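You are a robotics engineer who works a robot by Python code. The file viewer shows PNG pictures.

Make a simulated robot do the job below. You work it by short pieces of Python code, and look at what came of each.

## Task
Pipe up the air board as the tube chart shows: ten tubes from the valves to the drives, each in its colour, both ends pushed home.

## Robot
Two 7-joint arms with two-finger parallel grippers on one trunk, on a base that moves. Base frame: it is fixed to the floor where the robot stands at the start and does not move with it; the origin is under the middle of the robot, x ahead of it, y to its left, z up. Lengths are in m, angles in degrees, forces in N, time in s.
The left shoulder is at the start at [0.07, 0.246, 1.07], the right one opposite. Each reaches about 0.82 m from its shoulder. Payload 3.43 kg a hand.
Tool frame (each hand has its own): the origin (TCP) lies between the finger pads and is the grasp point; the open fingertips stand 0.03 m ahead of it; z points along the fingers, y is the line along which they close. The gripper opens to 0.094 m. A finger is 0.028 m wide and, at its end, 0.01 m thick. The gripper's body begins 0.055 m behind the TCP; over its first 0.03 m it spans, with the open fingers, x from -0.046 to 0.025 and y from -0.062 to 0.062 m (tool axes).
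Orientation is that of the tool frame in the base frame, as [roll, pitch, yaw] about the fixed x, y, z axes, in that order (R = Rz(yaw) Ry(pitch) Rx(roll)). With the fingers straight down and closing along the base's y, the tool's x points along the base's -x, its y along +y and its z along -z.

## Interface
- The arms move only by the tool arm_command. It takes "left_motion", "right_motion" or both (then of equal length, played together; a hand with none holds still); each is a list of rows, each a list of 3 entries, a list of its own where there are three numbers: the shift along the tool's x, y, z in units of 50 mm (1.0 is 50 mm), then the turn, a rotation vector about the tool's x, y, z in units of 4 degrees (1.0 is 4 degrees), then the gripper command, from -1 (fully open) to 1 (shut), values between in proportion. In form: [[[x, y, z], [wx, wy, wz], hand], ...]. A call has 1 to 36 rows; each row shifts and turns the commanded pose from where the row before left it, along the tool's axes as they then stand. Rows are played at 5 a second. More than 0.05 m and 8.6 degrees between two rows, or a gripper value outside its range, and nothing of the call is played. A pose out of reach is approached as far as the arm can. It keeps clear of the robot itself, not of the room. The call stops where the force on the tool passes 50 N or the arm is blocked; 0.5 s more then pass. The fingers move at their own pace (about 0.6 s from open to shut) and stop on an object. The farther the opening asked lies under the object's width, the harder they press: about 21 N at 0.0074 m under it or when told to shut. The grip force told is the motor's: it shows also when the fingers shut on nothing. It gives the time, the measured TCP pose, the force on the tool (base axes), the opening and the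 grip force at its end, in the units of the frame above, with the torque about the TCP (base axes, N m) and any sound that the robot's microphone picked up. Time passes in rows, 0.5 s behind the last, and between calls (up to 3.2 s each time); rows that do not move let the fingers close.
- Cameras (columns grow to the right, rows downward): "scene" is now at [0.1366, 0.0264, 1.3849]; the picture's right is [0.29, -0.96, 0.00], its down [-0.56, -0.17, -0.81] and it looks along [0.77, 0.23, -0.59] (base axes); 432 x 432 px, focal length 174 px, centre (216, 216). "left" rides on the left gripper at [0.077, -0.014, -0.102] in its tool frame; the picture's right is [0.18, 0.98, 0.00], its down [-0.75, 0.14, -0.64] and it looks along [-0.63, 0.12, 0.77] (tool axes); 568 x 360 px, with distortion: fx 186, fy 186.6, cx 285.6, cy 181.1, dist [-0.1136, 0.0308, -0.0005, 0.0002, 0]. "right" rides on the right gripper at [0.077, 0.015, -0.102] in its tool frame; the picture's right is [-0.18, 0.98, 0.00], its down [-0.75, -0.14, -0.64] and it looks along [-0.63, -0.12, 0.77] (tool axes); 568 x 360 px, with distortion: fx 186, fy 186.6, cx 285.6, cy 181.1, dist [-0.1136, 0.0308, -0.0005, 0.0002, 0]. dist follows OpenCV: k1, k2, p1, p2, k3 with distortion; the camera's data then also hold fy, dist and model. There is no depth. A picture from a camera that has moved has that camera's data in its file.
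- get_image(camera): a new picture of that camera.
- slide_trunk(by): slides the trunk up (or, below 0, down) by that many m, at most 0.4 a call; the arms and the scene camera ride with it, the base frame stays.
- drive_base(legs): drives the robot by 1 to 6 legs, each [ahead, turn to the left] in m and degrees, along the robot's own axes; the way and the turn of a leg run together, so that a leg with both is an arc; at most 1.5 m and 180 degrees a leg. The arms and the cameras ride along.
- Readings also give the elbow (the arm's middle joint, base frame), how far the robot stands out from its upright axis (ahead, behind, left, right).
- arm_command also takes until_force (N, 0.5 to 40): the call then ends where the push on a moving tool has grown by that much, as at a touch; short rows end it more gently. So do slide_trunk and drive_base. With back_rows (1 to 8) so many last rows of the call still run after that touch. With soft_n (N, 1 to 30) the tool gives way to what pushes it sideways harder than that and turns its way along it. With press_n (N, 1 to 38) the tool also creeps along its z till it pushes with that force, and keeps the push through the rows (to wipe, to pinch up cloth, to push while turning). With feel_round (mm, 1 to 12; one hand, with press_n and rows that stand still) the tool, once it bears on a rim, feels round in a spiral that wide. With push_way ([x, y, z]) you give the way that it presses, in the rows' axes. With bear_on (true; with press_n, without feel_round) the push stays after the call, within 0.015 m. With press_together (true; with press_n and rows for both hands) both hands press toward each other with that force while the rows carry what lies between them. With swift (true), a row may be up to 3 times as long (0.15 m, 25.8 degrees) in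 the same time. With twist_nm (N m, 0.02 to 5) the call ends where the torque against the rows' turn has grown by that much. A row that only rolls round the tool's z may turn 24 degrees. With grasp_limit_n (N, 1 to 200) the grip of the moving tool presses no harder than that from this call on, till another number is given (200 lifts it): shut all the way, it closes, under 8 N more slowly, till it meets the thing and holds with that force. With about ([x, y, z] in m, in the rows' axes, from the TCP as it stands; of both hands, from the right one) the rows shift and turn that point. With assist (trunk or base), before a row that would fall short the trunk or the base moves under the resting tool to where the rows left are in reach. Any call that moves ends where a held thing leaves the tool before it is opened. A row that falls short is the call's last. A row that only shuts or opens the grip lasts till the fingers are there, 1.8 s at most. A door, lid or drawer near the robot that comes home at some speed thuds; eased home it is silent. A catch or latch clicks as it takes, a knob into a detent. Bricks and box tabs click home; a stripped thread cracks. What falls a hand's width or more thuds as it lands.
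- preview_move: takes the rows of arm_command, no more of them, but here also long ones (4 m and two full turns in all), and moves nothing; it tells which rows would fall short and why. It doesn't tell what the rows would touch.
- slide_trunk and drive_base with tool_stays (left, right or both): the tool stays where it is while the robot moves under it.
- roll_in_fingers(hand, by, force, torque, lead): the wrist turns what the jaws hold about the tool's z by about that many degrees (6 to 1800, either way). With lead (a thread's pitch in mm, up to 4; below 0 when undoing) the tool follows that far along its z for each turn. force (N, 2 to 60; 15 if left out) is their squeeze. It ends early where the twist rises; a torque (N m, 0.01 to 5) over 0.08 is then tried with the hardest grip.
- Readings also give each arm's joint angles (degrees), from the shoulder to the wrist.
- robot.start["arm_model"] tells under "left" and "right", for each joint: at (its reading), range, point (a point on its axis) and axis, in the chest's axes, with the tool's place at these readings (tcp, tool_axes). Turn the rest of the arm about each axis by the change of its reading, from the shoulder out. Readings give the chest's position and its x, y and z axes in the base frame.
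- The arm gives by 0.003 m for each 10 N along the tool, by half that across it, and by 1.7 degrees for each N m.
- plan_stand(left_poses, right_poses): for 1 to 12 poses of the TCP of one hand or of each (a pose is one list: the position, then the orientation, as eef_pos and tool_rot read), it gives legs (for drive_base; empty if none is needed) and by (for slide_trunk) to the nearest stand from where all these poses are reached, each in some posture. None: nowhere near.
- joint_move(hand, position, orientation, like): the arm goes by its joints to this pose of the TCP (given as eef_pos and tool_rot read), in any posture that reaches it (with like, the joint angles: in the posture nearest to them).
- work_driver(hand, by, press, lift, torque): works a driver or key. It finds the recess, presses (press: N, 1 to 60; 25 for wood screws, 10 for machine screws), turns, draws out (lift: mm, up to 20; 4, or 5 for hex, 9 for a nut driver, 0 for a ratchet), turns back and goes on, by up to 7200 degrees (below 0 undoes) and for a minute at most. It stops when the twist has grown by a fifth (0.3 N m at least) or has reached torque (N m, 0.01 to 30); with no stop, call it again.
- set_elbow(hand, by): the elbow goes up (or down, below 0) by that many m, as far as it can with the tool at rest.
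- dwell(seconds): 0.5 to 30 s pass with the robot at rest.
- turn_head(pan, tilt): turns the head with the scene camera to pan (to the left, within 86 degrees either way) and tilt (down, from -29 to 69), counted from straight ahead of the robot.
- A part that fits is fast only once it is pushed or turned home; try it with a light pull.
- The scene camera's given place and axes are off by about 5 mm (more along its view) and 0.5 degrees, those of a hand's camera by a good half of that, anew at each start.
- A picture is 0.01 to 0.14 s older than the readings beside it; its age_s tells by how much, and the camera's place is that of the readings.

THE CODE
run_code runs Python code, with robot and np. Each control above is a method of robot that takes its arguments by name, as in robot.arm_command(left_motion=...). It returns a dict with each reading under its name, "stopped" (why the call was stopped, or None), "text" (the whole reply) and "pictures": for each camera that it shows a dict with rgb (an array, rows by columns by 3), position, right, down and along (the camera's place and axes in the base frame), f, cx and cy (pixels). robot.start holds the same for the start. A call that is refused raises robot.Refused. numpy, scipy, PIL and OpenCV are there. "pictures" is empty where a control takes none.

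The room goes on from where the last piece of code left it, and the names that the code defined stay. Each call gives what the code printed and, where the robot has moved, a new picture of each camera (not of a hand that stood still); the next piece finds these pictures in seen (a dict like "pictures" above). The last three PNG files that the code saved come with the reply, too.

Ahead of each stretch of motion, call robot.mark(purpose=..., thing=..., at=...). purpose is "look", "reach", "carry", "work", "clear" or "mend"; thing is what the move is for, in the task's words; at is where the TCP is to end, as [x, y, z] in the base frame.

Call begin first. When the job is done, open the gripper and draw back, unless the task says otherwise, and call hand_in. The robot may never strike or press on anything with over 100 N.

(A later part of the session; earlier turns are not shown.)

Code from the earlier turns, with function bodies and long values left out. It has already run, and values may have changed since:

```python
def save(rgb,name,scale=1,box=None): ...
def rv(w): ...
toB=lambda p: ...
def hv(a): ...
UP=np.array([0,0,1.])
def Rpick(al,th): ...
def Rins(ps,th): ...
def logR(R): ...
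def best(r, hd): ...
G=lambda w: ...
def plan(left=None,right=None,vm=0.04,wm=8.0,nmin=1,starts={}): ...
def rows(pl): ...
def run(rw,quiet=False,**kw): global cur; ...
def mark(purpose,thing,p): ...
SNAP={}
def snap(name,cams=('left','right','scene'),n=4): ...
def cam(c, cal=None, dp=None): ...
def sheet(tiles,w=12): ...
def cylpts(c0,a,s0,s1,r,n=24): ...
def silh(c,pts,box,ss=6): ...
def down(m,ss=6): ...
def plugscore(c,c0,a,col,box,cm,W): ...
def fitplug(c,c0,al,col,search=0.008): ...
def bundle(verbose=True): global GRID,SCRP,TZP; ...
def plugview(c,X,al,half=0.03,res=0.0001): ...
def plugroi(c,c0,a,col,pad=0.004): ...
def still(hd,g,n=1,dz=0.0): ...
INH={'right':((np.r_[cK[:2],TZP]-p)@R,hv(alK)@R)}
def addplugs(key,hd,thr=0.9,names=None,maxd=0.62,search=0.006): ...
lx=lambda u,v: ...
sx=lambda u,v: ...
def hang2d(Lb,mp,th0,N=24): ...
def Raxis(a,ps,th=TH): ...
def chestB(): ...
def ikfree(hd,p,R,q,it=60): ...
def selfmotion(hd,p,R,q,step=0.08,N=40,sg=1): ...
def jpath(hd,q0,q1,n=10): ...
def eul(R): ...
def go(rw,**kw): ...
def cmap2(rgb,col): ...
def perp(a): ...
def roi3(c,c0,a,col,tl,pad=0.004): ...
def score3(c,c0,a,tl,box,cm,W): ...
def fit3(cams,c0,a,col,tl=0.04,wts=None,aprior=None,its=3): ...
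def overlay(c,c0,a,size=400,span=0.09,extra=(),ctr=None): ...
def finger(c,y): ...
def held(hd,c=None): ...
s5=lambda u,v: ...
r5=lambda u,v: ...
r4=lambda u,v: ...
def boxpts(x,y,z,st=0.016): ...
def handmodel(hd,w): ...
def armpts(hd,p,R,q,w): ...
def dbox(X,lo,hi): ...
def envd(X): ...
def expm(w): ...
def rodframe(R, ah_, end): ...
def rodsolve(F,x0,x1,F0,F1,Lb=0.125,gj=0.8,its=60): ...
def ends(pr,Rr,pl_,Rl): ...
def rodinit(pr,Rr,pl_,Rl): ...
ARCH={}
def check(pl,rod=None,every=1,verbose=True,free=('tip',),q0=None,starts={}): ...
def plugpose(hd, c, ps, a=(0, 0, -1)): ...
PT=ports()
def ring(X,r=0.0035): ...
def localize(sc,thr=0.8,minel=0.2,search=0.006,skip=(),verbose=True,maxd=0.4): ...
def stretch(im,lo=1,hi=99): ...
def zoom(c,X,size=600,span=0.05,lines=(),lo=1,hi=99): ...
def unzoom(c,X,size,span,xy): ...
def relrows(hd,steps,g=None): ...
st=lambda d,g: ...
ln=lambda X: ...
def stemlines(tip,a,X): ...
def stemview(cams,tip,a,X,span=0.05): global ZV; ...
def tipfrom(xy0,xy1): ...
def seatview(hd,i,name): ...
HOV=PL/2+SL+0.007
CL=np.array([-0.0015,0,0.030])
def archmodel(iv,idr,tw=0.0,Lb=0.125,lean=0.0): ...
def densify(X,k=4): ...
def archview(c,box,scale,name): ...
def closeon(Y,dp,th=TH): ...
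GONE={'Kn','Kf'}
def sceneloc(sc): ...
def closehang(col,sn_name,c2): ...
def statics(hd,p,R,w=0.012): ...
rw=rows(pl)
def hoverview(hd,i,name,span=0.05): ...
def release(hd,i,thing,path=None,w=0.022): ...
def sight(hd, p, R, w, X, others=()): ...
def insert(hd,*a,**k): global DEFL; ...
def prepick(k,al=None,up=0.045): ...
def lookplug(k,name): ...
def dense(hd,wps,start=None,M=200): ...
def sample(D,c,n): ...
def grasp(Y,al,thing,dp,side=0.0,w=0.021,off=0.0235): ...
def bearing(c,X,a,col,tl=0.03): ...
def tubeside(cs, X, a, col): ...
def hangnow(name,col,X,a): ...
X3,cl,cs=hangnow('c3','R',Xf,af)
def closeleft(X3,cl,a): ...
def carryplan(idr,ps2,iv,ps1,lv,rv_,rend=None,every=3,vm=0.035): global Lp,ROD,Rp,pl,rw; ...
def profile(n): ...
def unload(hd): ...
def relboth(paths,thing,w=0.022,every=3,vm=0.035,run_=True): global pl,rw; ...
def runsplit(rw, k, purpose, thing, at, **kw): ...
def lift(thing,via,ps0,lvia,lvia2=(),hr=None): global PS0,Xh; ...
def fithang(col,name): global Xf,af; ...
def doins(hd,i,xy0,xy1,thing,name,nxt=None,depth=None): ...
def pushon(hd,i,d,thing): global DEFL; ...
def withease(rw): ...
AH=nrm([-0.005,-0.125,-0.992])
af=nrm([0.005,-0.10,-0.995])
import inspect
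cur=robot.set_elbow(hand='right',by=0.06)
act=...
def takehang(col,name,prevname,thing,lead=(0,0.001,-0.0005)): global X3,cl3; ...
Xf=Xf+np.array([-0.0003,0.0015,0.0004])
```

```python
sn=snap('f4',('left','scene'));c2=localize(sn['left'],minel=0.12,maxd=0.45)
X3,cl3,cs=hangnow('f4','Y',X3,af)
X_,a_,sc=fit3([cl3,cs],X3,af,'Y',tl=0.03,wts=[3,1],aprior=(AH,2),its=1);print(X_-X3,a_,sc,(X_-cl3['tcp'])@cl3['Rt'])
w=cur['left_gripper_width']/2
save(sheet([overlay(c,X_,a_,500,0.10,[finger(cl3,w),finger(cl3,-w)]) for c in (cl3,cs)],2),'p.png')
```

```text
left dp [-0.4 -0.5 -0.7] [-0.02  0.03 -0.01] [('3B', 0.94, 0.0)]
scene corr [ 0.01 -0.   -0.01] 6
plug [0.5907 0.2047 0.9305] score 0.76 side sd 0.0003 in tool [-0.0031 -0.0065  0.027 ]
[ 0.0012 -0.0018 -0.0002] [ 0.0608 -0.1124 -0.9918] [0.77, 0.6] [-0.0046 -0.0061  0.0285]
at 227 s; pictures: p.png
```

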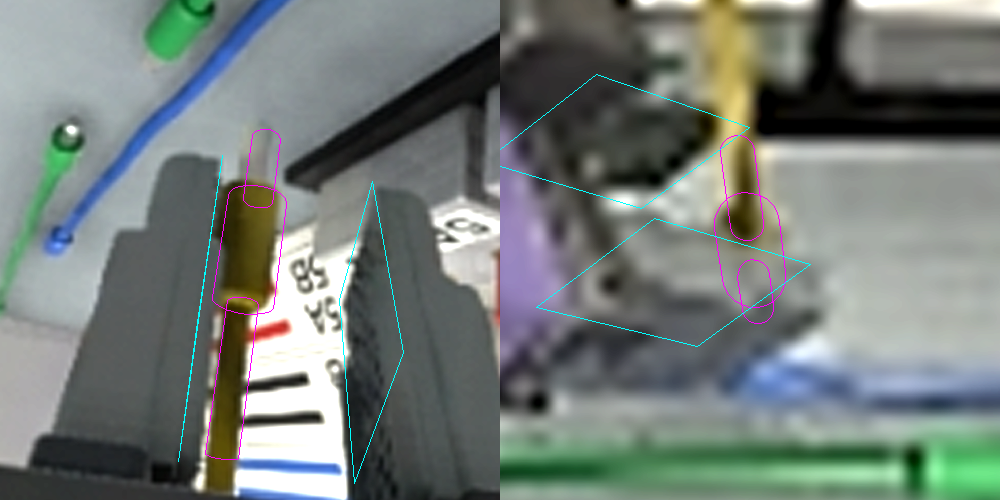

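```python
closeleft((X3+X_)/2+hv(110)*0.0015,cl3,af)
INH['left']=(INH['left'][0]+[0.0004,0,-0.0003],INH['left'][1])
sn=snap('f5',('left',));c=cam(sn['left']);save(overlay(c,*held('left'),500,0.07),'p.png')
for ps in (100,104,110,120,130):
    P_=plugpose('left',PT[14]+UP*0.011,ps);print('L',ps,statics('left',*P_))
for ps in (190,200,208,215,225):
    P_=plugpose('right',PT[2]+UP*0.011,ps);print('R',ps,statics('right',*P_))
for p2 in (104,115,125):
  for p1 in (200,208,220):
    Lp=plugpose('left',PT[14]+UP*HOV,p2);Rp=plugpose('right',PT[2]+UP*HOV,p1)
    Ls=plugpose('left',PT[14]+UP*0.011,p2)
    print(p2,p1,'R sees drive',sight('right',*Rp,0.012,PT[14]+UP*0.012,[('left',*Lp)]),'L sees valve',sight('left',*Ls,0.012,PT[2]+UP*0.012,[('right',*Rp)]))
```

```text
nudge [-0.0012 -0.     -0.0032] (array([-0.0015, -0.    ,  0.03  ]), array([0.5711, 0.    , 0.8209])) 0.0108
L 100 (['body/wall 19', 'body/2B 17'], np.float64(0.0), [91.0, 28.0, 79.0, 61.0, -35.0, -71.0, -40.0])
L 104 (['body/wall 21', 'body/2B 13'], np.float64(0.0002), [92.0, 30.0, 77.0, 64.0, -37.0, -66.0, -36.0])
L 110 (['body/wall 24', 'body/2B 8'], np.float64(0.0001), [94.0, 32.0, 74.0, 69.0, -41.0, -60.0, -29.0])
L 120 (['body/wall 31', 'body/2B -3'], np.float64(0.0001), [98.0, 33.0, 69.0, 76.0, -48.0, -51.0, -17.0])
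L 130 (['body/wall 39', 'body/2B -5'], np.float64(0.0001), [104.0, 33.0, 61.0, 82.0, -56.0, -43.0, -1.0])
R 190 (['body/2B 13'], np.float64(0.0), [101.0, -14.0, 68.0, 76.0, 48.0, 77.0, -110.0])
R 200 (['body/2B 6'], np.float64(0.0), [101.0, -9.0, 68.0, 81.0, 48.0, 70.0, -116.0])
R 208 (['body/2B 0'], np.float64(0.0), [101.0, -6.0, 68.0, 83.0, 50.0, 64.0, -122.0])
R 215 (['body/2B -2'], np.float64(0.0), [100.0, -3.0, 69.0, 84.0, 53.0, 59.0, -128.0])
R 225 (['body/2B -4'], np.float64(0.0), [100.0, -0.0, 69.0, 85.0, 59.0, 52.0, -140.0])
104 200 R sees drive ('own:12 left:11', [204.0, 192.0], np.float64(0.29), 'az', -12) L sees valve ('', [-5404.0, -5885.0], np.float64(0.12), 'az', -156)
104 208 R sees drive ('own:13 left:11', [189.0, 190.0], np.float64(0.28), 'az', -8) L sees valve ('', [-5404.0, -5885.0], np.float64(0.12), 'az', -156)
104 220 R sees drive ('left:12', [165.0, 186.0], np.float64(0.26), 'az', -3) L sees valve ('', [-5404.0, -5885.0], np.float64(0.12), 'az', -156)
115 200 R sees drive ('own:12 left:10', [204.0, 192.0], np.float64(0.29), 'az', -12) L sees valve ('', [-71271.0, -116699.0], np.float64(0.1), 'az', -156)
115 208 R sees drive ('own:13 left:10', [189.0, 190.0], np.float64(0.28), 'az', -8) L sees valve ('', [-71271.0, -116699.0], np.float64(0.1), 'az', -156)
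115 220 R sees drive ('left:10', [165.0, 186.0], np.float64(0.26), 'az', -3) L sees valve ('right:14', [-71271.0, -116699.0], np.float64(0.1), 'az', -156)
125 200 R sees drive ('own:12 left:10', [204.0, 192.0], np.float64(0.29), 'az', -12) L sees valve ('right:11', [-1646591.0, -5383322.0], np.float64(0.09), 'az', -163)
125 208 R sees drive ('own:13 left:10', [189.0, 190.0], np.float64(0.28), 'az', -8) L sees valve ('right:10', [-1646591.0, -5383322.0], np.float64(0.09), 'az', -163)
125 220 R sees drive ('left:9', [165.0, 186.0], np.float64(0.26), 'az', -3) L sees valve ('right:8', [-1646591.0, -5383322.0], np.float64(0.09), 'az', -163)
at 228 s; pictures: scene, left, p.png
```

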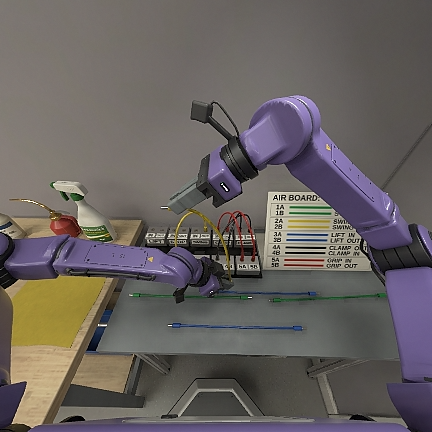

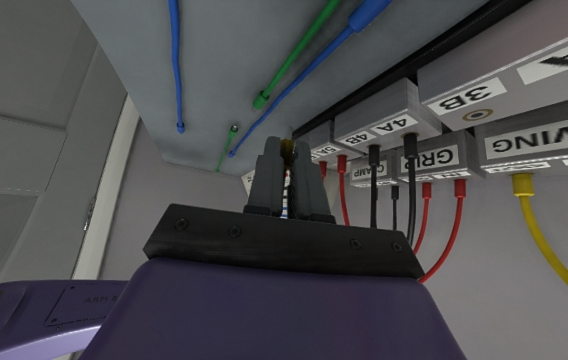

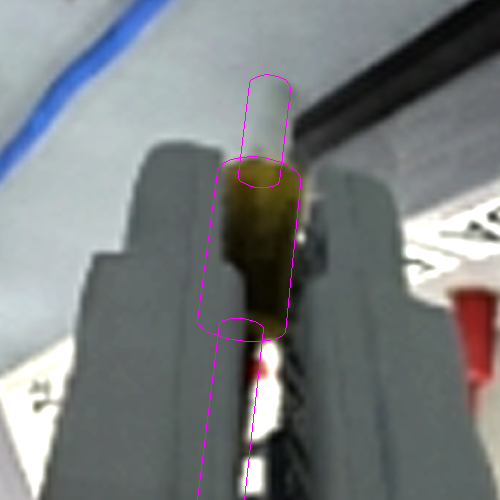

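```python
src=inspect.getsource(check).replace("        if err>0.002:","            dd={k:np.linalg.norm(densify(X)[:,None]-Y[None],axis=2).min()-0.006 for k,Y in ARCH.items()};k_=min(dd,key=dd.get);msg+=' | tube %3.0f %s top %.3f'%(dd[k_]*1e3,k_,X[:,2].max())\n        if err>0.002:")
CHECKSRC=src;exec(src)
carryplan(14,104,2,195,[((0.615,0.31,0.96),110),((0.67,0.425,0.965),108),((0.745,0.44,0.965),106),((0.81,0.375,0.96),104)],[((0.575,0.26,1.25),115,-25),((0.58,0.25,1.17),165,10),((0.625,0.36,1.03),192,None),((0.69,0.43,0.95),195,None)],every=2)
```

```text
0 L-R  87 wrist/tip | l  77 finger/valves ;  87 body/4A | r 161 upper/head ; 248 body/4B | d 326 tw   -0 rmin  52 l 10 body r 57 body | tube 107 4B top 1.248
 2 L-R  81 wrist/tip | l  83 finger/valves ;  92 finger/4A | r 161 upper/head ; 250 body/4B | d 296 tw    6 rmin  62 l 26 body r 52 body | tube 107 4A top 1.243
 4 L-R  91 wrist/tip | l  90 finger/valves ;  87 body/2B | r 159 upper/head ; 247 tip/4B | d 269 tw   23 rmin  54 l 38 body r 54 body | tube 105 4A top 1.236
 6 L-R 110 wrist/tip | l  92 finger/valves ;  73 body/2B | r 151 upper/head ; 235 tip/4B | d 259 tw   49 rmin  43 l 41 body r 57 body | tube 114 4B top 1.228
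 8 L-R 141 wrist/tip | l  90 finger/valves ;  63 body/2B | r 144 upper/head ; 222 tip/4B | d 258 tw   83 rmin  37 l 43 body r 59 body | tube  89 2B top 1.215
10 L-R 162 body/tip | l  89 finger/valves ;  51 tip/2B | r 131 camera/head ; 207 tip/4B | d 262 tw  127 rmin  34 l 43 body r 60 body | tube  66 2B top 1.202
12 L-R 182 body/tip | l  89 finger/valves ;  38 tip/2B | r 113 camera/head ; 190 tip/4B | d 270 tw  165 rmin  35 l 41 body r 58 body | tube  51 2B top 1.187
14 L-R 191 body/tip | l  89 finger/valves ;  33 tip/2B | r 109 camera/chest ; 169 tip/4B | d 271 tw  179 rmin  41 l 38 body r 56 body | tube  39 2B top 1.170
16 L-R 161 body/tip | l  77 wrist/bottle ;  37 tip/2B | r  96 camera/chest ; 150 tip/4B | d 240 tw  169 rmin  60 l 31 body r 50 body | tube  43 2B top 1.153
18 L-R 117 body/tip | l  68 finger/drives ;  43 finger/2B | r  96 camera/chest ; 112 tip/2B | d 194 tw  130 rmin  75 l 22 body r 42 body | tube  46 2B top 1.141
20 L-R  93 body/tip | l  63 body/wall ;  23 body/2B | r 115 wrist/chest ;  68 tip/2B | d 162 tw   76 rmin  68 l 16 body r 33 body | tube  36 2B top 1.124
22 L-R  61 forearm/body | l  37 body/wall ;   5 body/2B | r  84 finger/valves ;  28 tip/2B | d 158 tw   28 rmin  68 l  4 body r 24 body | tube  31 2B top 1.099
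24 L-R  46 forearm/wrist | l  22 body/wall ;   5 body/2B | r  52 finger/valves ;  14 finger/2B | d 161 tw    7 rmin  69 l -2 body r 21 body | tube  29 2B top 1.077
25 L-R  43 forearm/wrist | l  20 body/wall ;   5 body/2B | r  49 finger/valves ;  13 finger/2B | d 162 tw    5 rmin  69 l -2 body r 21 body | tube  29 2B top 1.074
{'left': array([ 96.,  30.,  75.,  65., -34., -68., -35.]), 'right': array([  98.,   -9.,   75.,   79.,   42.,   80., -119.])}
right sees drive: ('own:11 left:11', [213.0, 193.0], np.float64(0.29), 'az', -15)
25 rows; every row is in reach
at 228 s; pictures: scene
```

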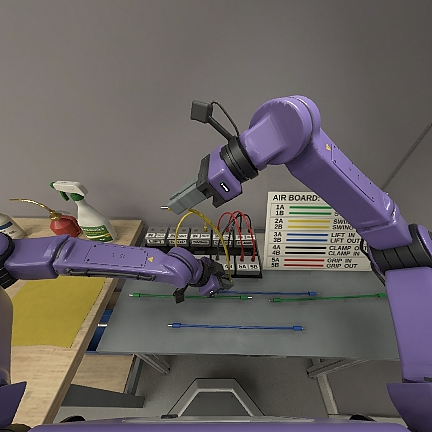

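```python
mark("carry","second yellow tube to SWING IN and 2A",Lp[0])
r=run(rw)
sn=hoverview('left',14,'f6')
```

```text
stopped: None | t 233.4
  left [0.8383 0.3579 0.9666] z [ 0.15 -0.55 -0.82] F [ 0.8 -0.7 -0.2] w 0.0107 20.7 q [ 96  30  75  65 -35 -67 -35] elb [0.52 0.62 1.17]
  right [0.6938 0.4286 0.9495] z [ 0.55  0.14 -0.82] F [0.2 0.6 0.5] w 0.0111 20.3 q [  98   -9   75   79   42   80 -120] elb [0.54 0.08 1.18]
  >> left joints allow a turn about the tool's z of: [150.0, -240.0]
  >> right joints allow a turn about the tool's z of: [280.0, -60.0]
  >> stops so far: 1, the hardest at 82 N
left dp [-0.8 -1.6 -0.5] [-0.04 -0.05  0.03] [('3A', 0.96, 0.1), ('3B', 0.96, 0.1), ('STOP OUT', 0.96, 0.0), ('SWING IN', 0.81, 0.0)]
right dp [-0.4 -0.2 -0.8] [-0.13 -0.02 -0.07] [('1A', 0.97, 0.1), ('1B', 0.98, 0.1), ('2A', 0.96, 0.1), ('3A', 0.97, 0.0), ('3B', 0.96, 0.1), ('LIFT IN', 0.96, 0.2), ('SWING IN', 0.83, 0.1)]
model tip [ 0.0008 -0.0009  0.006 ]
at 233 s; pictures: scene, right, left, p.png
```

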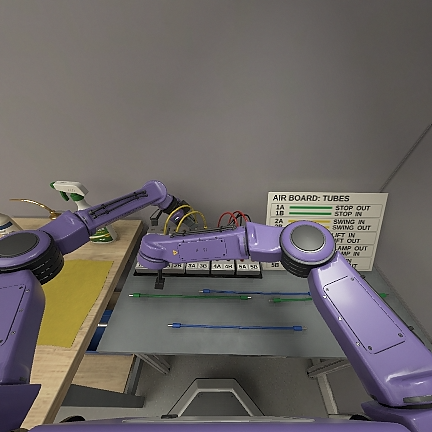

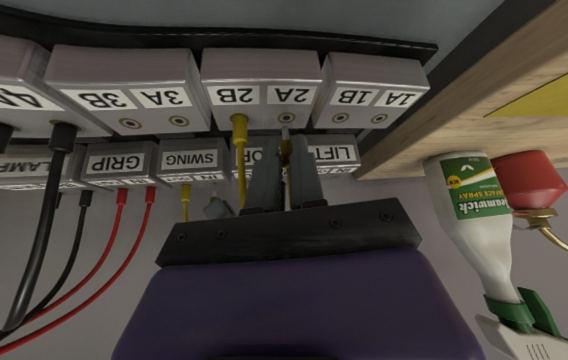

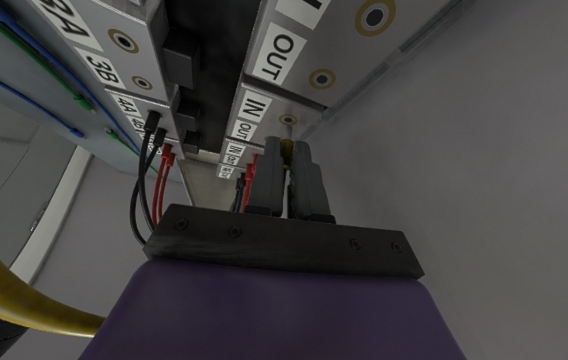

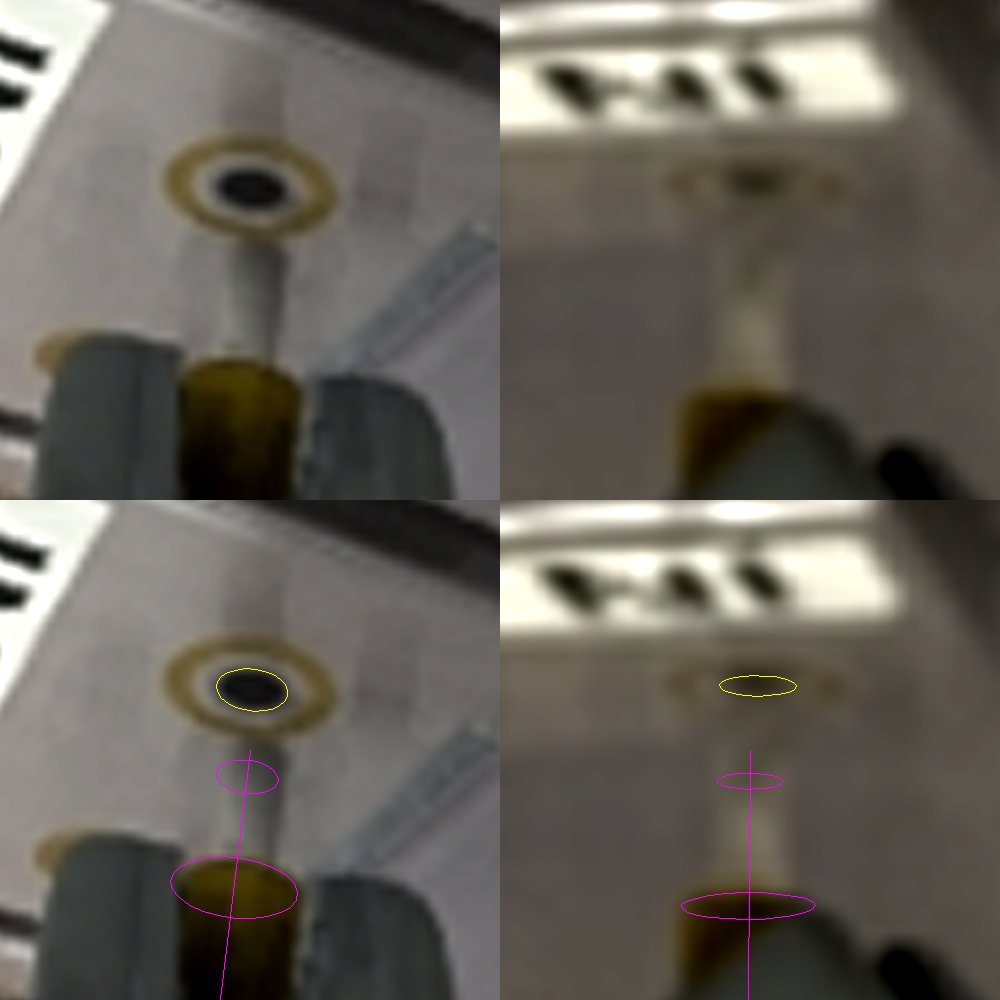

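```python
ok=doins('left',14,(257,249),(752,247),"yellow plug into SWING IN",'f7',nxt=None)
print(ok)
```

```text
tip [ 0.0015 -0.0009  0.0056] [array([ 0. , -0.1]), array([-0.,  0.])]
tip in tool [0.014  0.0007 0.0517] model [ 0.0139 -0.      0.0512]
moved [-0.0016  0.0016 -0.0211] depth 0.0155 defl 0.0085 F [-1.7 -0.1 14.5] ['heard: snap'] None z 0.03545168148940547
unloaded to 5.4 None [ 0.0007 -0.0005 -0.0004]
unloaded to 1.6
True
at 237 s; pictures: scene, left, s.png
```

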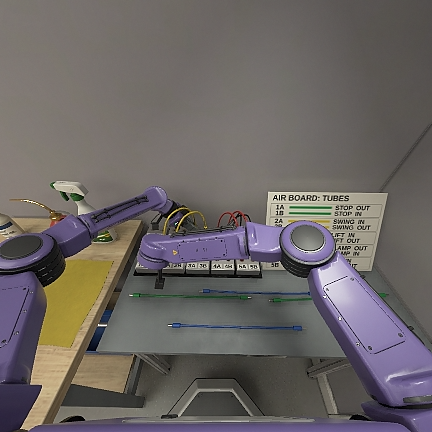

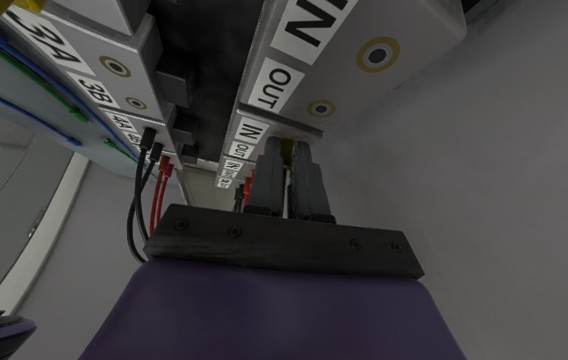

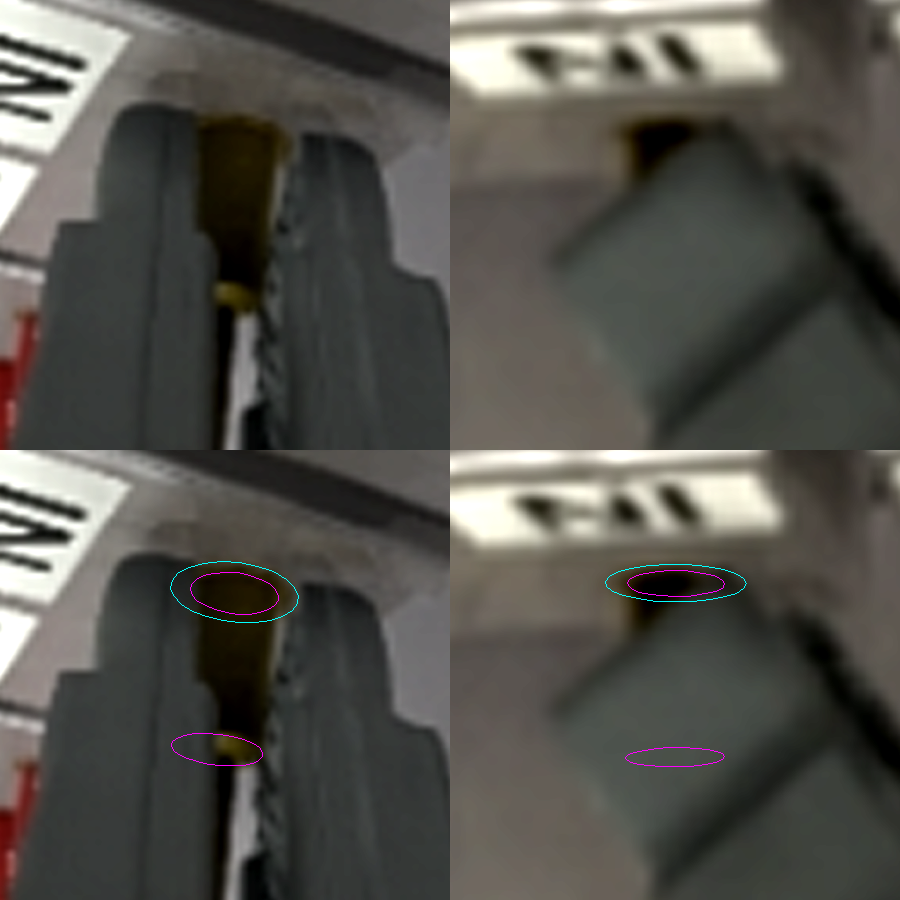

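```python
ARCH['2A']=densify(archmodel(2,14,0))
Rnow=best(cur,'right')
for p,ps,th in [((0.744,0.505,0.986),120,35),((0.744,0.53,0.986),120,35),((0.74,0.54,0.99),125,35),((0.735,0.55,0.99),120,30),((0.75,0.52,0.99),115,30),((0.76,0.52,0.99),110,30)]:
    R=Rins(ps,th);p=np.array(p)
    print(p,ps,th,statics('left',p,R,0.04),sight('left',p,R,0.04,PT[2]+UP*0.012,[('right',*Rnow)]))
relboth({'left':[((0.815,0.44,0.985),Rins(108,35),G(0.03)),((0.75,0.525,0.99),Rins(115,30),G(0.04))]},"yellow plug at SWING IN",every=2)
```

```text
[0.744 0.505 0.986] 120 35 ([], np.float64(0.0001), [110.0, 65.0, 64.0, 100.0, -46.0, -60.0, -21.0]) ('2A:9 right:13', [228.0, 101.0], np.float64(0.21), 'az', -76)
[0.744 0.53  0.986] 120 35 ([], np.float64(0.0), [109.0, 68.0, 65.0, 98.0, -44.0, -63.0, -24.0]) ('2A:10 right:14', [219.0, 112.0], np.float64(0.23), 'az', -78)
[0.74 0.54 0.99] 125 35 ([], np.float64(0.0), [113.0, 70.0, 62.0, 101.0, -48.0, -61.0, -19.0]) ('2A:10 right:14', [214.0, 110.0], np.float64(0.24), 'az', -75)
[0.735 0.55  0.99 ] 120 30 (['wrist/bottle 40'], np.float64(0.0), [113.0, 68.0, 62.0, 98.0, -44.0, -69.0, -21.0]) ('own:13 2A:10 right:14', [221.0, 128.0], np.float64(0.26), 'az', -77)
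[0.75 0.52 0.99] 115 30 (['wrist/bottle 39'], np.float64(0.0), [110.0, 62.0, 66.0, 94.0, -42.0, -70.0, -24.0]) ('2A:9 right:13', [223.0, 115.0], np.float64(0.23), 'az', -82)
[0.76 0.52 0.99] 110 30 (['wrist/bottle 25'], np.float64(0.0), [107.0, 60.0, 69.0, 89.0, -38.0, -74.0, -30.0]) ('2A:9 right:14', [221.0, 116.0], np.float64(0.23), 'az', -88)
 0 L-R  45 forearm/wrist | l  22 body/wall ;  -6 body/2A
 2 L-R  60 body/body | l  33 body/wall ;   1 body/2A
 4 L-R  50 body/body | l  56 wrist/bottle ;  35 body/2A
 6 L-R  41 body/body | l  34 wrist/bottle ;  52 tip/2A
 8 L-R  40 body/body | l  35 wrist/bottle ;  57 tip/2A
10 rows; every row is in reach
at 237 s; pictures: scene
```

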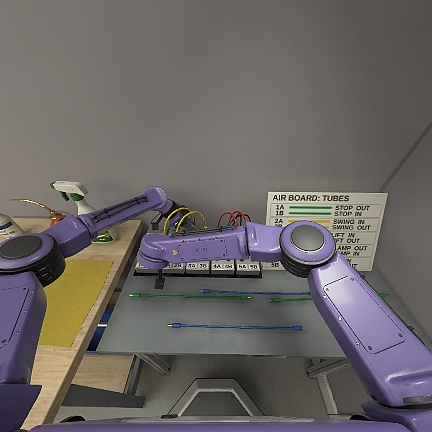

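```python
relboth({'left':[((0.815,0.44,0.985),Rins(112,35),G(0.03)),((0.748,0.535,0.988),Rins(120,35),G(0.04))]},"yellow plug at SWING IN",every=2)
mark("clear","yellow plug at SWING IN",(0.748,0.535,0.988))
r=run(withease(rw))
sn=hoverview('right',2,'f8')
```

```text
0 L-R  45 forearm/wrist | l  22 body/wall ;  -6 body/2A
 2 L-R  58 body/body | l  34 body/wall ;   0 body/2A
 4 L-R  45 body/body | l  53 wrist/bottle ;  36 body/2A
 6 L-R  42 body/body | l  32 wrist/bottle ;  57 tip/2A
 8 L-R  44 body/body | l  36 wrist/bottle ;  65 tip/2A
10 rows; every row is in reach
stopped: None | t 239.6
  left [0.7482 0.5348 0.9912] z [ 0.28 -0.5  -0.82] F [ 0.5 -0.8 -0.5] w 0.0399 0.0 q [108  67  67  96 -43 -65 -24] elb [0.38 0.75 1.18]
  right [0.6936 0.4292 0.9492] z [ 0.55  0.14 -0.82] F [ 0.8 -0.   0.5] w 0.0111 21.1 q [  98   -9   75   79   42   81 -120] elb [0.54 0.08 1.18]
  >> left joints allow a turn about the tool's z of: [150.0, -260.0]
  >> stops so far: 1, the hardest at 82 N
right dp [ 0.1 -1.1 -0.6] [-0.02 -0.01 -0.03] [('1A', 0.97, 0.1), ('1B', 0.97, 0.1), ('2A', 0.96, 0.0), ('3A', 0.97, 0.0), ('3B', 0.96, 0.0), ('LIFT IN', 0.94, 0.1)]
left dp [ 0.2 -0.6 -0.8] [-0.14 -0.04  0.06] [('1A', 0.97, 0.1), ('1B', 0.95, 0.1), ('2A', 0.97, 0.1), ('LIFT IN', 0.97, 0.1), ('STOP IN', 0.96, 0.0), ('STOP OUT', 0.96, 0.1)]
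model tip [ 0.0026 -0.0016  0.0081]
at 240 s; pictures: scene, left, p.png
```

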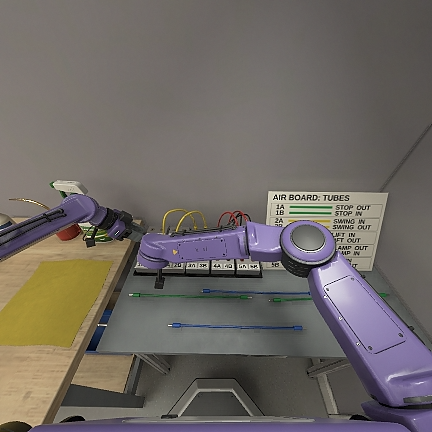

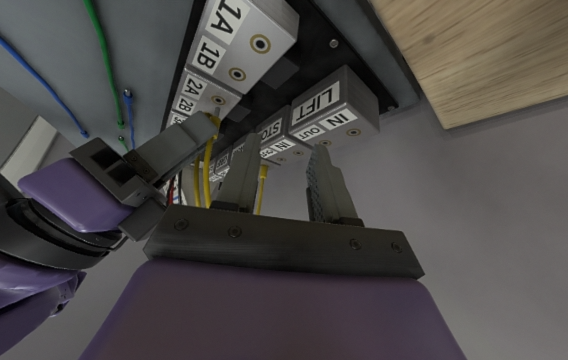

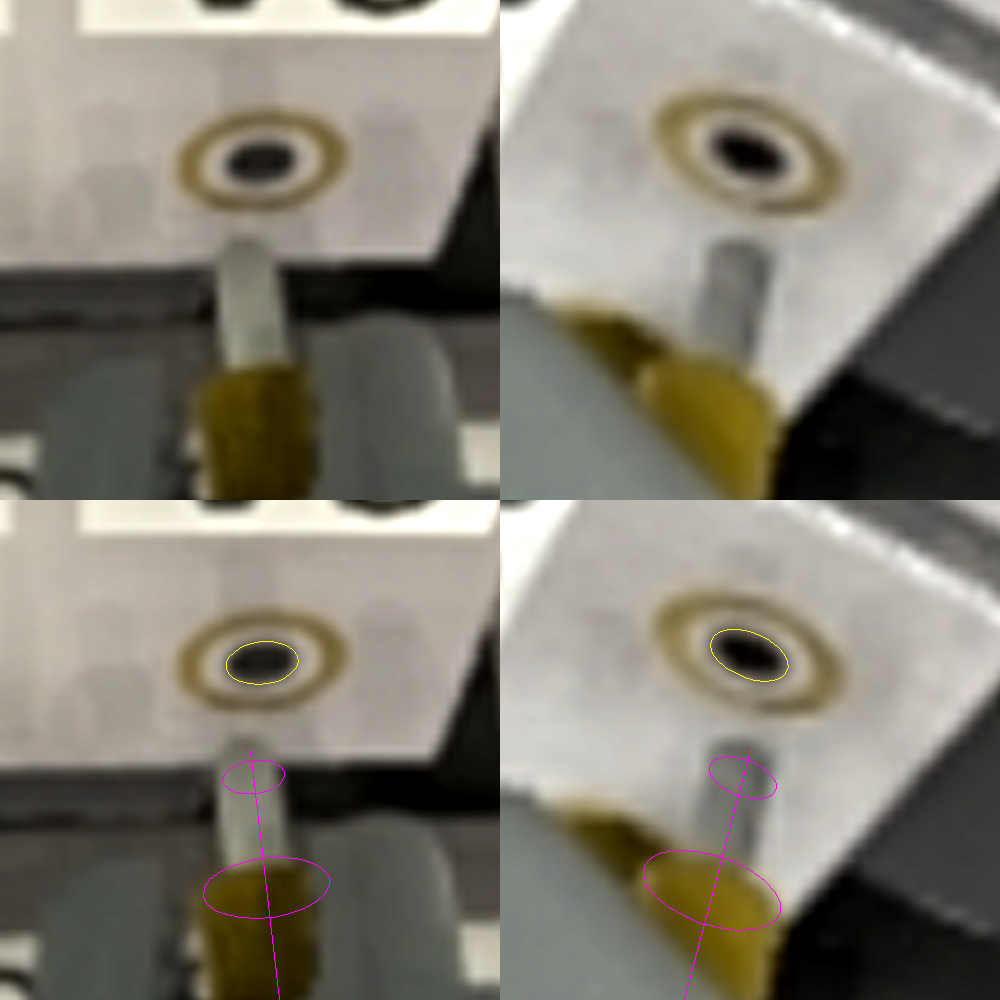

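```python
ok=doins('right',2,(245,245),(743,246),"yellow plug into 2A",'f9',depth=0.0235)
print(ok)
```

```text
tip [ 0.0021 -0.0021  0.0077] [array([ 0. , -0.1]), array([0. , 0.1])]
tip in tool [ 0.0117 -0.0003  0.0537] model [ 0.011  -0.      0.0538]
moved [-0.0034  0.0012 -0.0249] depth 0.0172 defl 0.0063 F [ 0.9 -1.3 16.3] ['heard: snap'] None z 0.03415029172380257
unloaded to 0.5 None [ 0.0004 -0.0001  0.0001]
True
at 243 s; pictures: scene, right, s.png
```

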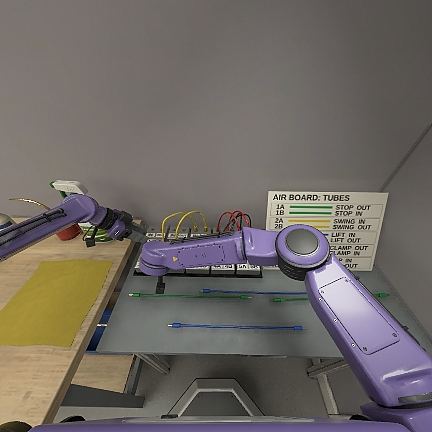

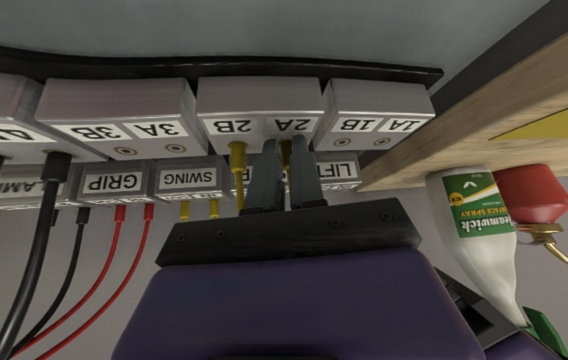

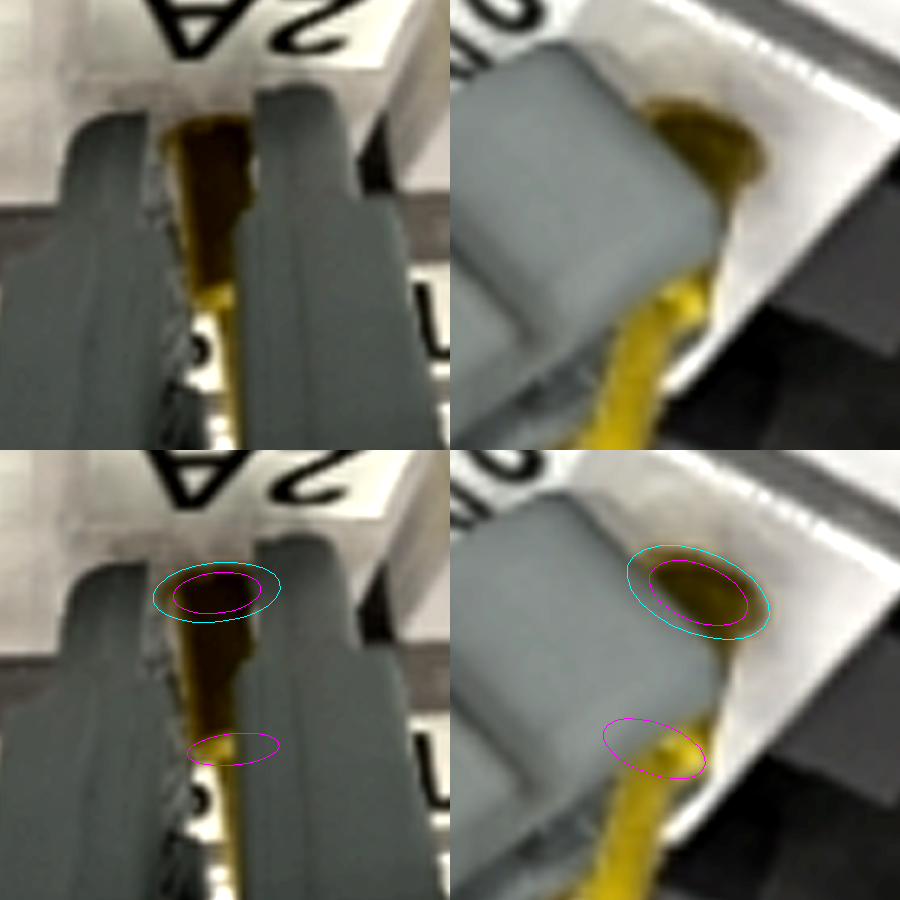

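```python
pp,Rg=prepick('GlL',89.5)
def Rmid(R0,R1,f): return R0@rv(logR(R0.T@R1)*f)
R0=best(cur,'right')[1]
relboth({'right':[((0.63,0.43,0.965),Rmid(R0,Rg,0.3),G(0.028)),((0.595,0.46,0.955),Rmid(R0,Rg,0.75),G(0.032)),(pp,Rg,G(0.032))]},"yellow plug at 2A",every=2)
print(statics('right',pp-UP*0.045,Rg,0.022))
```

```text
0 L-R  51 finger/body | r  28 finger/valves ;   7 tip/2A
 2 L-R  67 body/body | r  46 finger/valves ;  28 tip/2B
 4 L-R  63 body/body | r  65 finger/valves ;  47 tip/2A
 6 L-R  66 body/body | r  71 finger/valves ;  57 tip/2A
 8 L-R  77 body/body | r  76 finger/valves ;  56 body/2A
10 L-R  85 body/body | r  81 finger/valves ;  50 body/2A
12 L-R  88 body/body | r  78 finger/valves ;  49 body/2A
14 L-R  90 body/body | r  71 finger/valves ;  53 body/2B
16 L-R  92 body/camera | r  58 finger/valves ;  59 body/2B
18 L-R  85 body/camera | r  42 body/valves ;  68 body/2B
19 L-R  84 body/camera | r  41 body/valves ;  69 body/2A
21 rows; every row is in reach
(['body/table 23', 'body/valves 24'], np.float64(0.0001), [59.0, 4.0, 94.0, 86.0, 59.0, 41.0, -23.0])
at 243 s; pictures: scene
```

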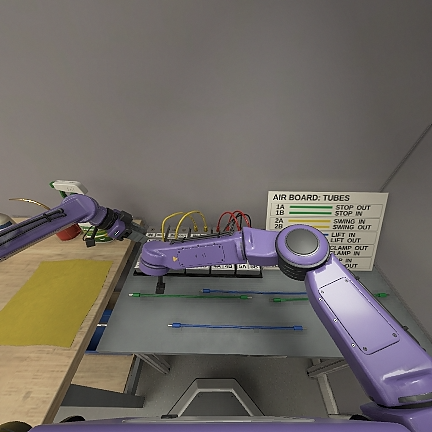

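```python
mark("clear","yellow plug at 2A, then on to the first green tube",pp)
r=run(withease(rw))
Y,al,dp=lookplug('GlL','g1')
```

```text
stopped: None | t 247.8
  left [0.748  0.5359 0.9909] z [ 0.28 -0.5  -0.82] F [-0.4  0.1 -0.8] w 0.0399 0.0 q [108  67  67  96 -43 -65 -24] elb [0.38 0.75 1.18]
  right [0.584  0.4988 0.924 ] z [ 0.01  0.82 -0.57] F [ 0.2 -0.1  0.5] w 0.0322 0.2 q [ 48   0 111  90  44  60 -32] elb [0.48 0.03 0.96]
  >> right joints allow a turn about the tool's z of: [90.0, -170.0]
  >> stops so far: 1, the hardest at 82 N
right dp [ 0.5 -0.9  0. ] [-0.01 -0.   -0.02] [('1A', 0.97, 0.0), ('1B', 0.97, 0.0)]
GlL [0.5846 0.5233 0.8585] 90.3 0.97 was [0.5847 0.5216 0.8585]
at 248 s; pictures: scene, right, p.png, s.png
```

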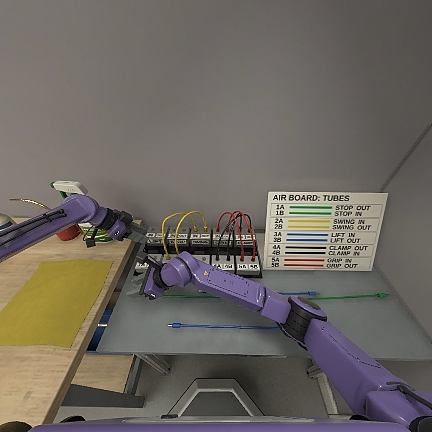

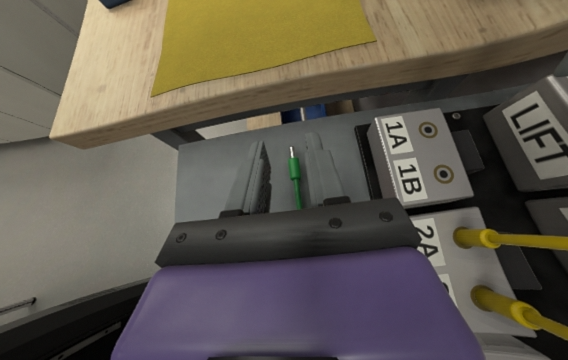

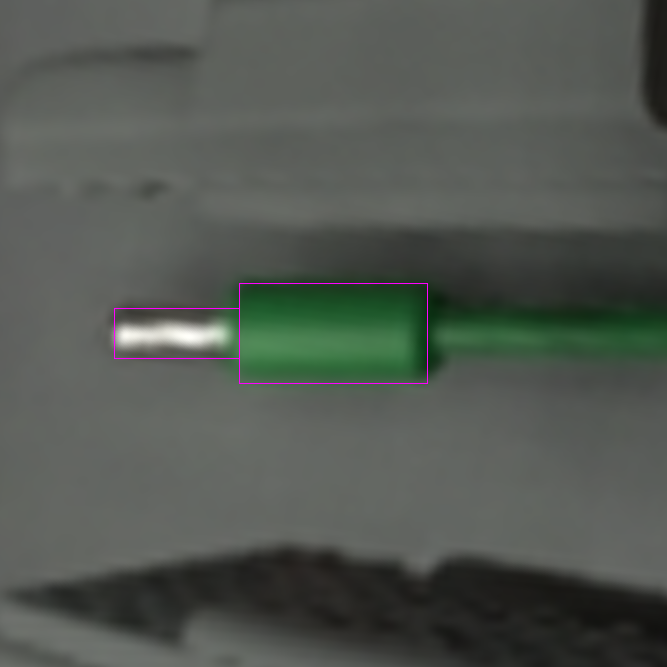

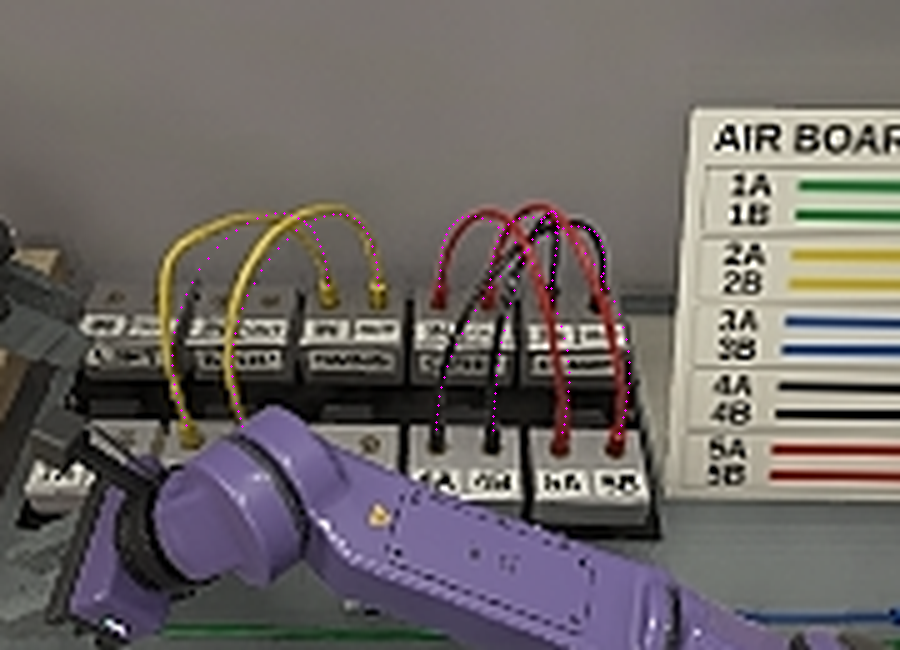

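```python
mark("reach","first green tube's plug (elbow clear of the table)",pp)
cur=robot.set_elbow(hand='right',by=0.06);print(toB(cur['right_elbow']),cur['stopped'])
Y,al,dp=lookplug('GlL','g1')
grasp(Y,al,"first green tube's plug",dp,side=0,w=0.022,off=0.0228)
GONE.add('Gl');INH['right']=(INH['right'][0]+[-0.001,0,0.0014],INH['right'][1])
act=lift("first green tube",[((0.583,0.42,1.03),Rpick(90,38),None),((0.583,0.33,1.19),Rpick(90,38),None)],110,None,[((0.66,0.48,1.0),Rins(115,40),None),((0.585,0.35,0.995),Rins(110,45),None)])
```

```text
[0.5188 0.0087 1.0196] None
right dp [ 0.7  0.3 -0.8] [ 0.06  0.02 -0.1 ] [('1A', 0.97, 0.1), ('1B', 0.97, 0.1)]
GlL [0.585  0.5237 0.8585] 90.3 0.97 was [0.5847 0.5216 0.8585]
at [ 0.0004 -0.     -0.0001] None [-0.4654  0.2709  1.3   ]
stopped: None | t 252.3
  left [0.7481 0.5351 0.9914] z [ 0.28 -0.5  -0.82] F [ 0.1 -0.6  0.4] w 0.0399 0.0 q [108  67  68  96 -43 -65 -24] elb [0.39 0.75 1.18]
  right [0.5844 0.501  0.8791] z [-0.    0.82 -0.57] F [-0.2  0.3  0.6] w 0.0112 20.9 q [ 58   3  95  85  59  42 -26] elb [0.51 0.02 1.  ]
  >> right joints allow a turn about the tool's z of: [170.0, -160.0]
  >> stops so far: 1, the hardest at 82 N
(array([-0.0035,  0.    ,  0.0297]), array([0.5736, 0.    , 0.8192]))
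 0 L-R  89 body/camera | r  15 finger/table ;  60 wrist/2B
 3 L-R  94 body/camera | r  73 body/valves ;  70 body/2B
 6 L-R 124 body/tip | r 150 finger/valves ;  97 body/2B
 9 L-R 165 body/tip | r 159 upper/head ; 150 tip/2B
12 L-R 218 wrist/tip | r 159 upper/head ; 210 body/4B
15 L-R 238 wrist/tip | r 159 upper/head ; 247 body/4B
 0 L-R 238 wrist/tip | l  35 wrist/bottle ;  65 tip/2A
 3 L-R 208 wrist/tip | l  99 finger/valves ;  44 tip/2A
 6 L-R 164 wrist/tip | l  99 finger/valves ;  61 tip/2B
 9 L-R 112 wrist/tip | l 103 wrist/chest ; 105 body/2B
12 L-R  67 wrist/tip | l  95 wrist/chest ; 107 tip/4B
13 L-R  65 wrist/tip | l  96 wrist/chest ; 106 tip/4B
at 252 s; pictures: scene, right, s.png, p.png
```

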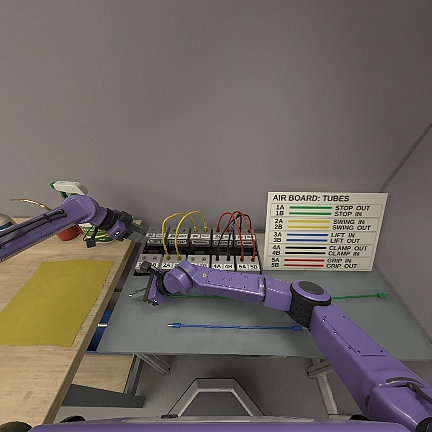

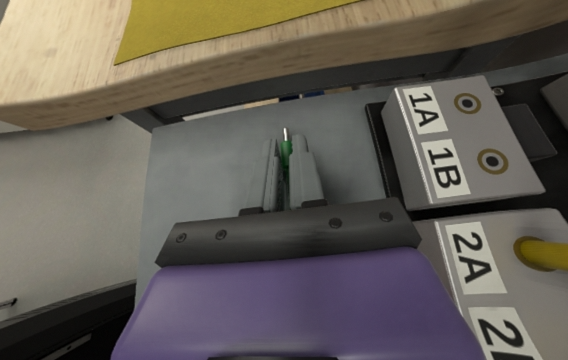

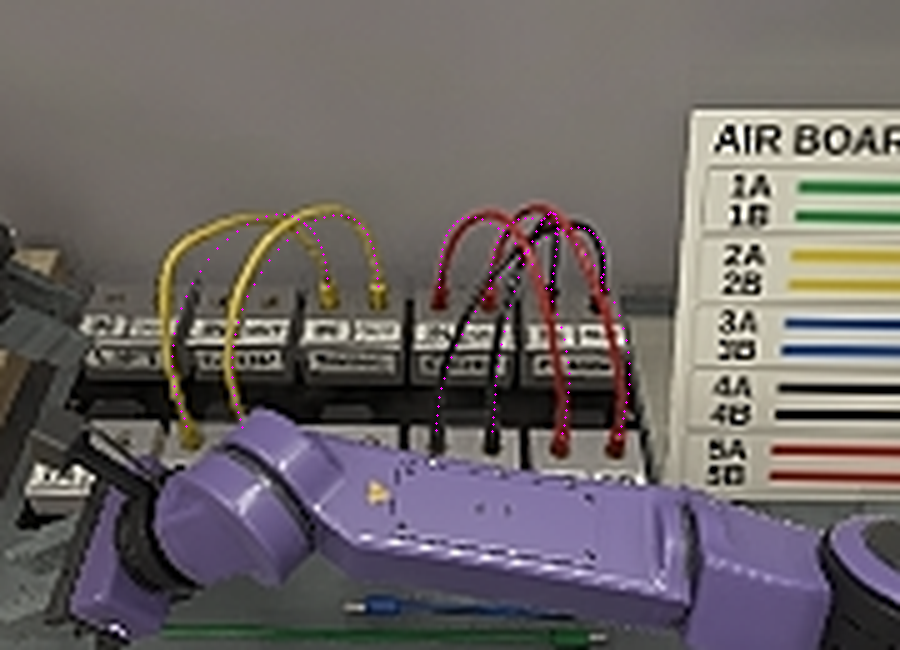

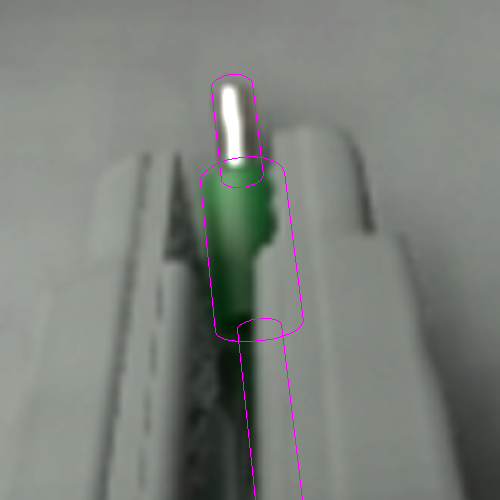

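```python
act()
```

```text
stopped: None | t 259.2
  left [0.5685 0.25   0.9903] z [ 0.2  -0.64 -0.75] F [-0.4 -0.2  0.3] w 0.0399 0.1 q [111  47  67 134 -85 -40  30] elb [0.46 0.69 1.21]
  right [0.5863 0.3096 1.2708] z [ 0.01  0.79 -0.62] F [-0.2 -0.9 -0.2] w 0.0112 21.4 q [ 97  28 124 104  86  86 -30] elb [ 0.53 -0.11  1.19]
  >> left joints allow a turn about the tool's z of: [200.0, -290.0]
  >> stops so far: 1, the hardest at 82 N
at 259 s; pictures: scene, right, left
```

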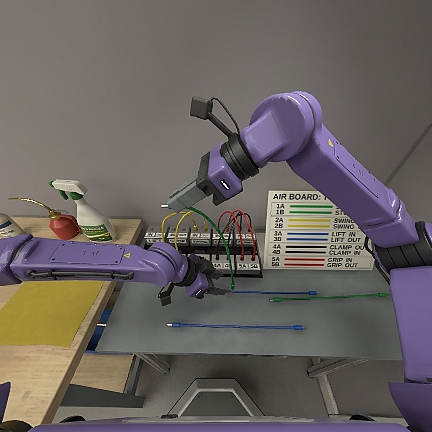

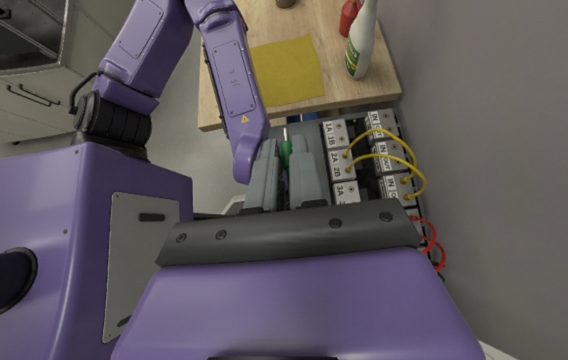

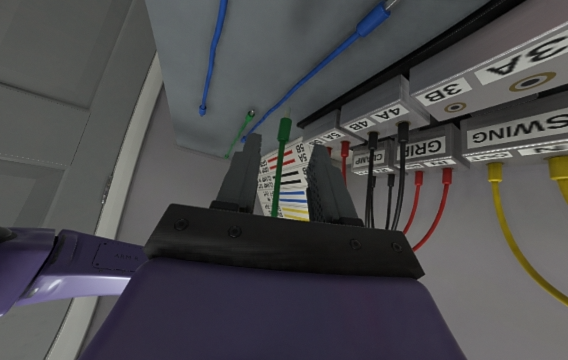

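```python
fithang('G','g2')
```

```text
left dp [-2.3  0.1 -0.1] [-0.06  0.05  0.06] [('3A', 0.9, 0.0), ('3B', 0.95, 0.1)]
scene corr [ 0.01 -0.01  0.01] 5
plug [0.5824 0.1959 0.9316] score 0.91 side sd 0.0005 in tool [-0.0031 -0.0006  0.0815]
full fit [0.0002 0.0006 0.0003] [ 0.0065 -0.1192 -0.9928] [0.93, 0.82] vs expected [-0.0006  0.0011 -0.0008]
at 259 s; pictures: p.png
```

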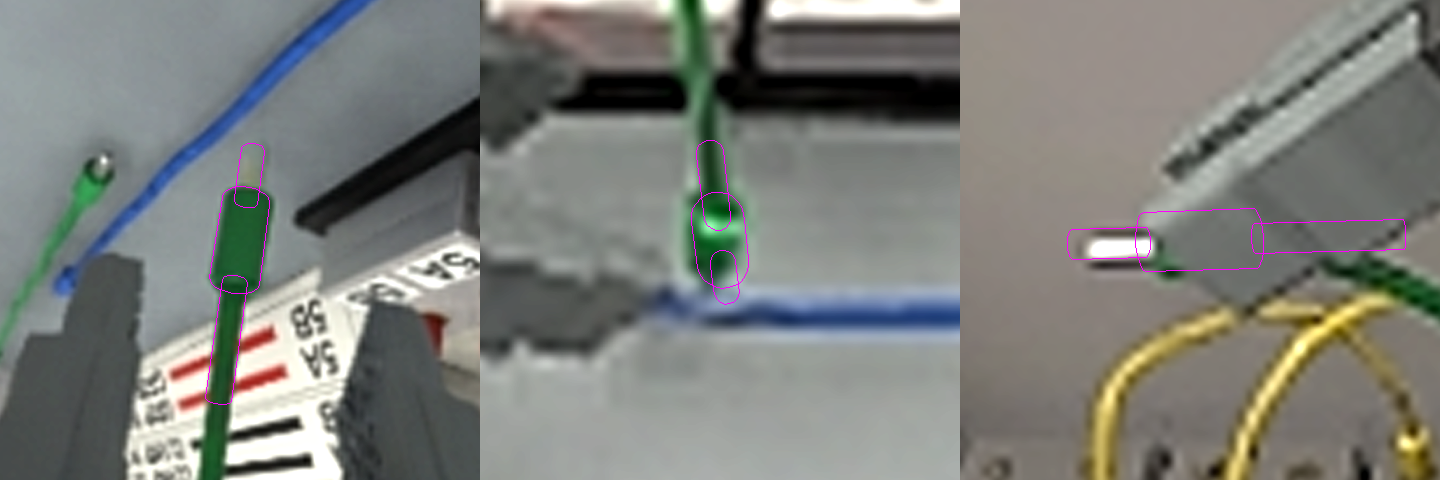

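```python
snA=snap('gA',n=4)
takehang('G','g3','g2',"first green tube",lead=(0,0.0003,0))
```

```text
left dp [-0.7 -0.4 -1.8] [-0.04  0.06  0.  ] [('3B', 0.93, 0.0)]
scene corr [ 0.01 -0.02  0.02] 5
plug [0.5842 0.1971 0.9308] score 0.86 side sd 0.0004 in tool [-0.0013  0.0027  0.0266]
at 260 s; pictures: scene, left, p.png
```

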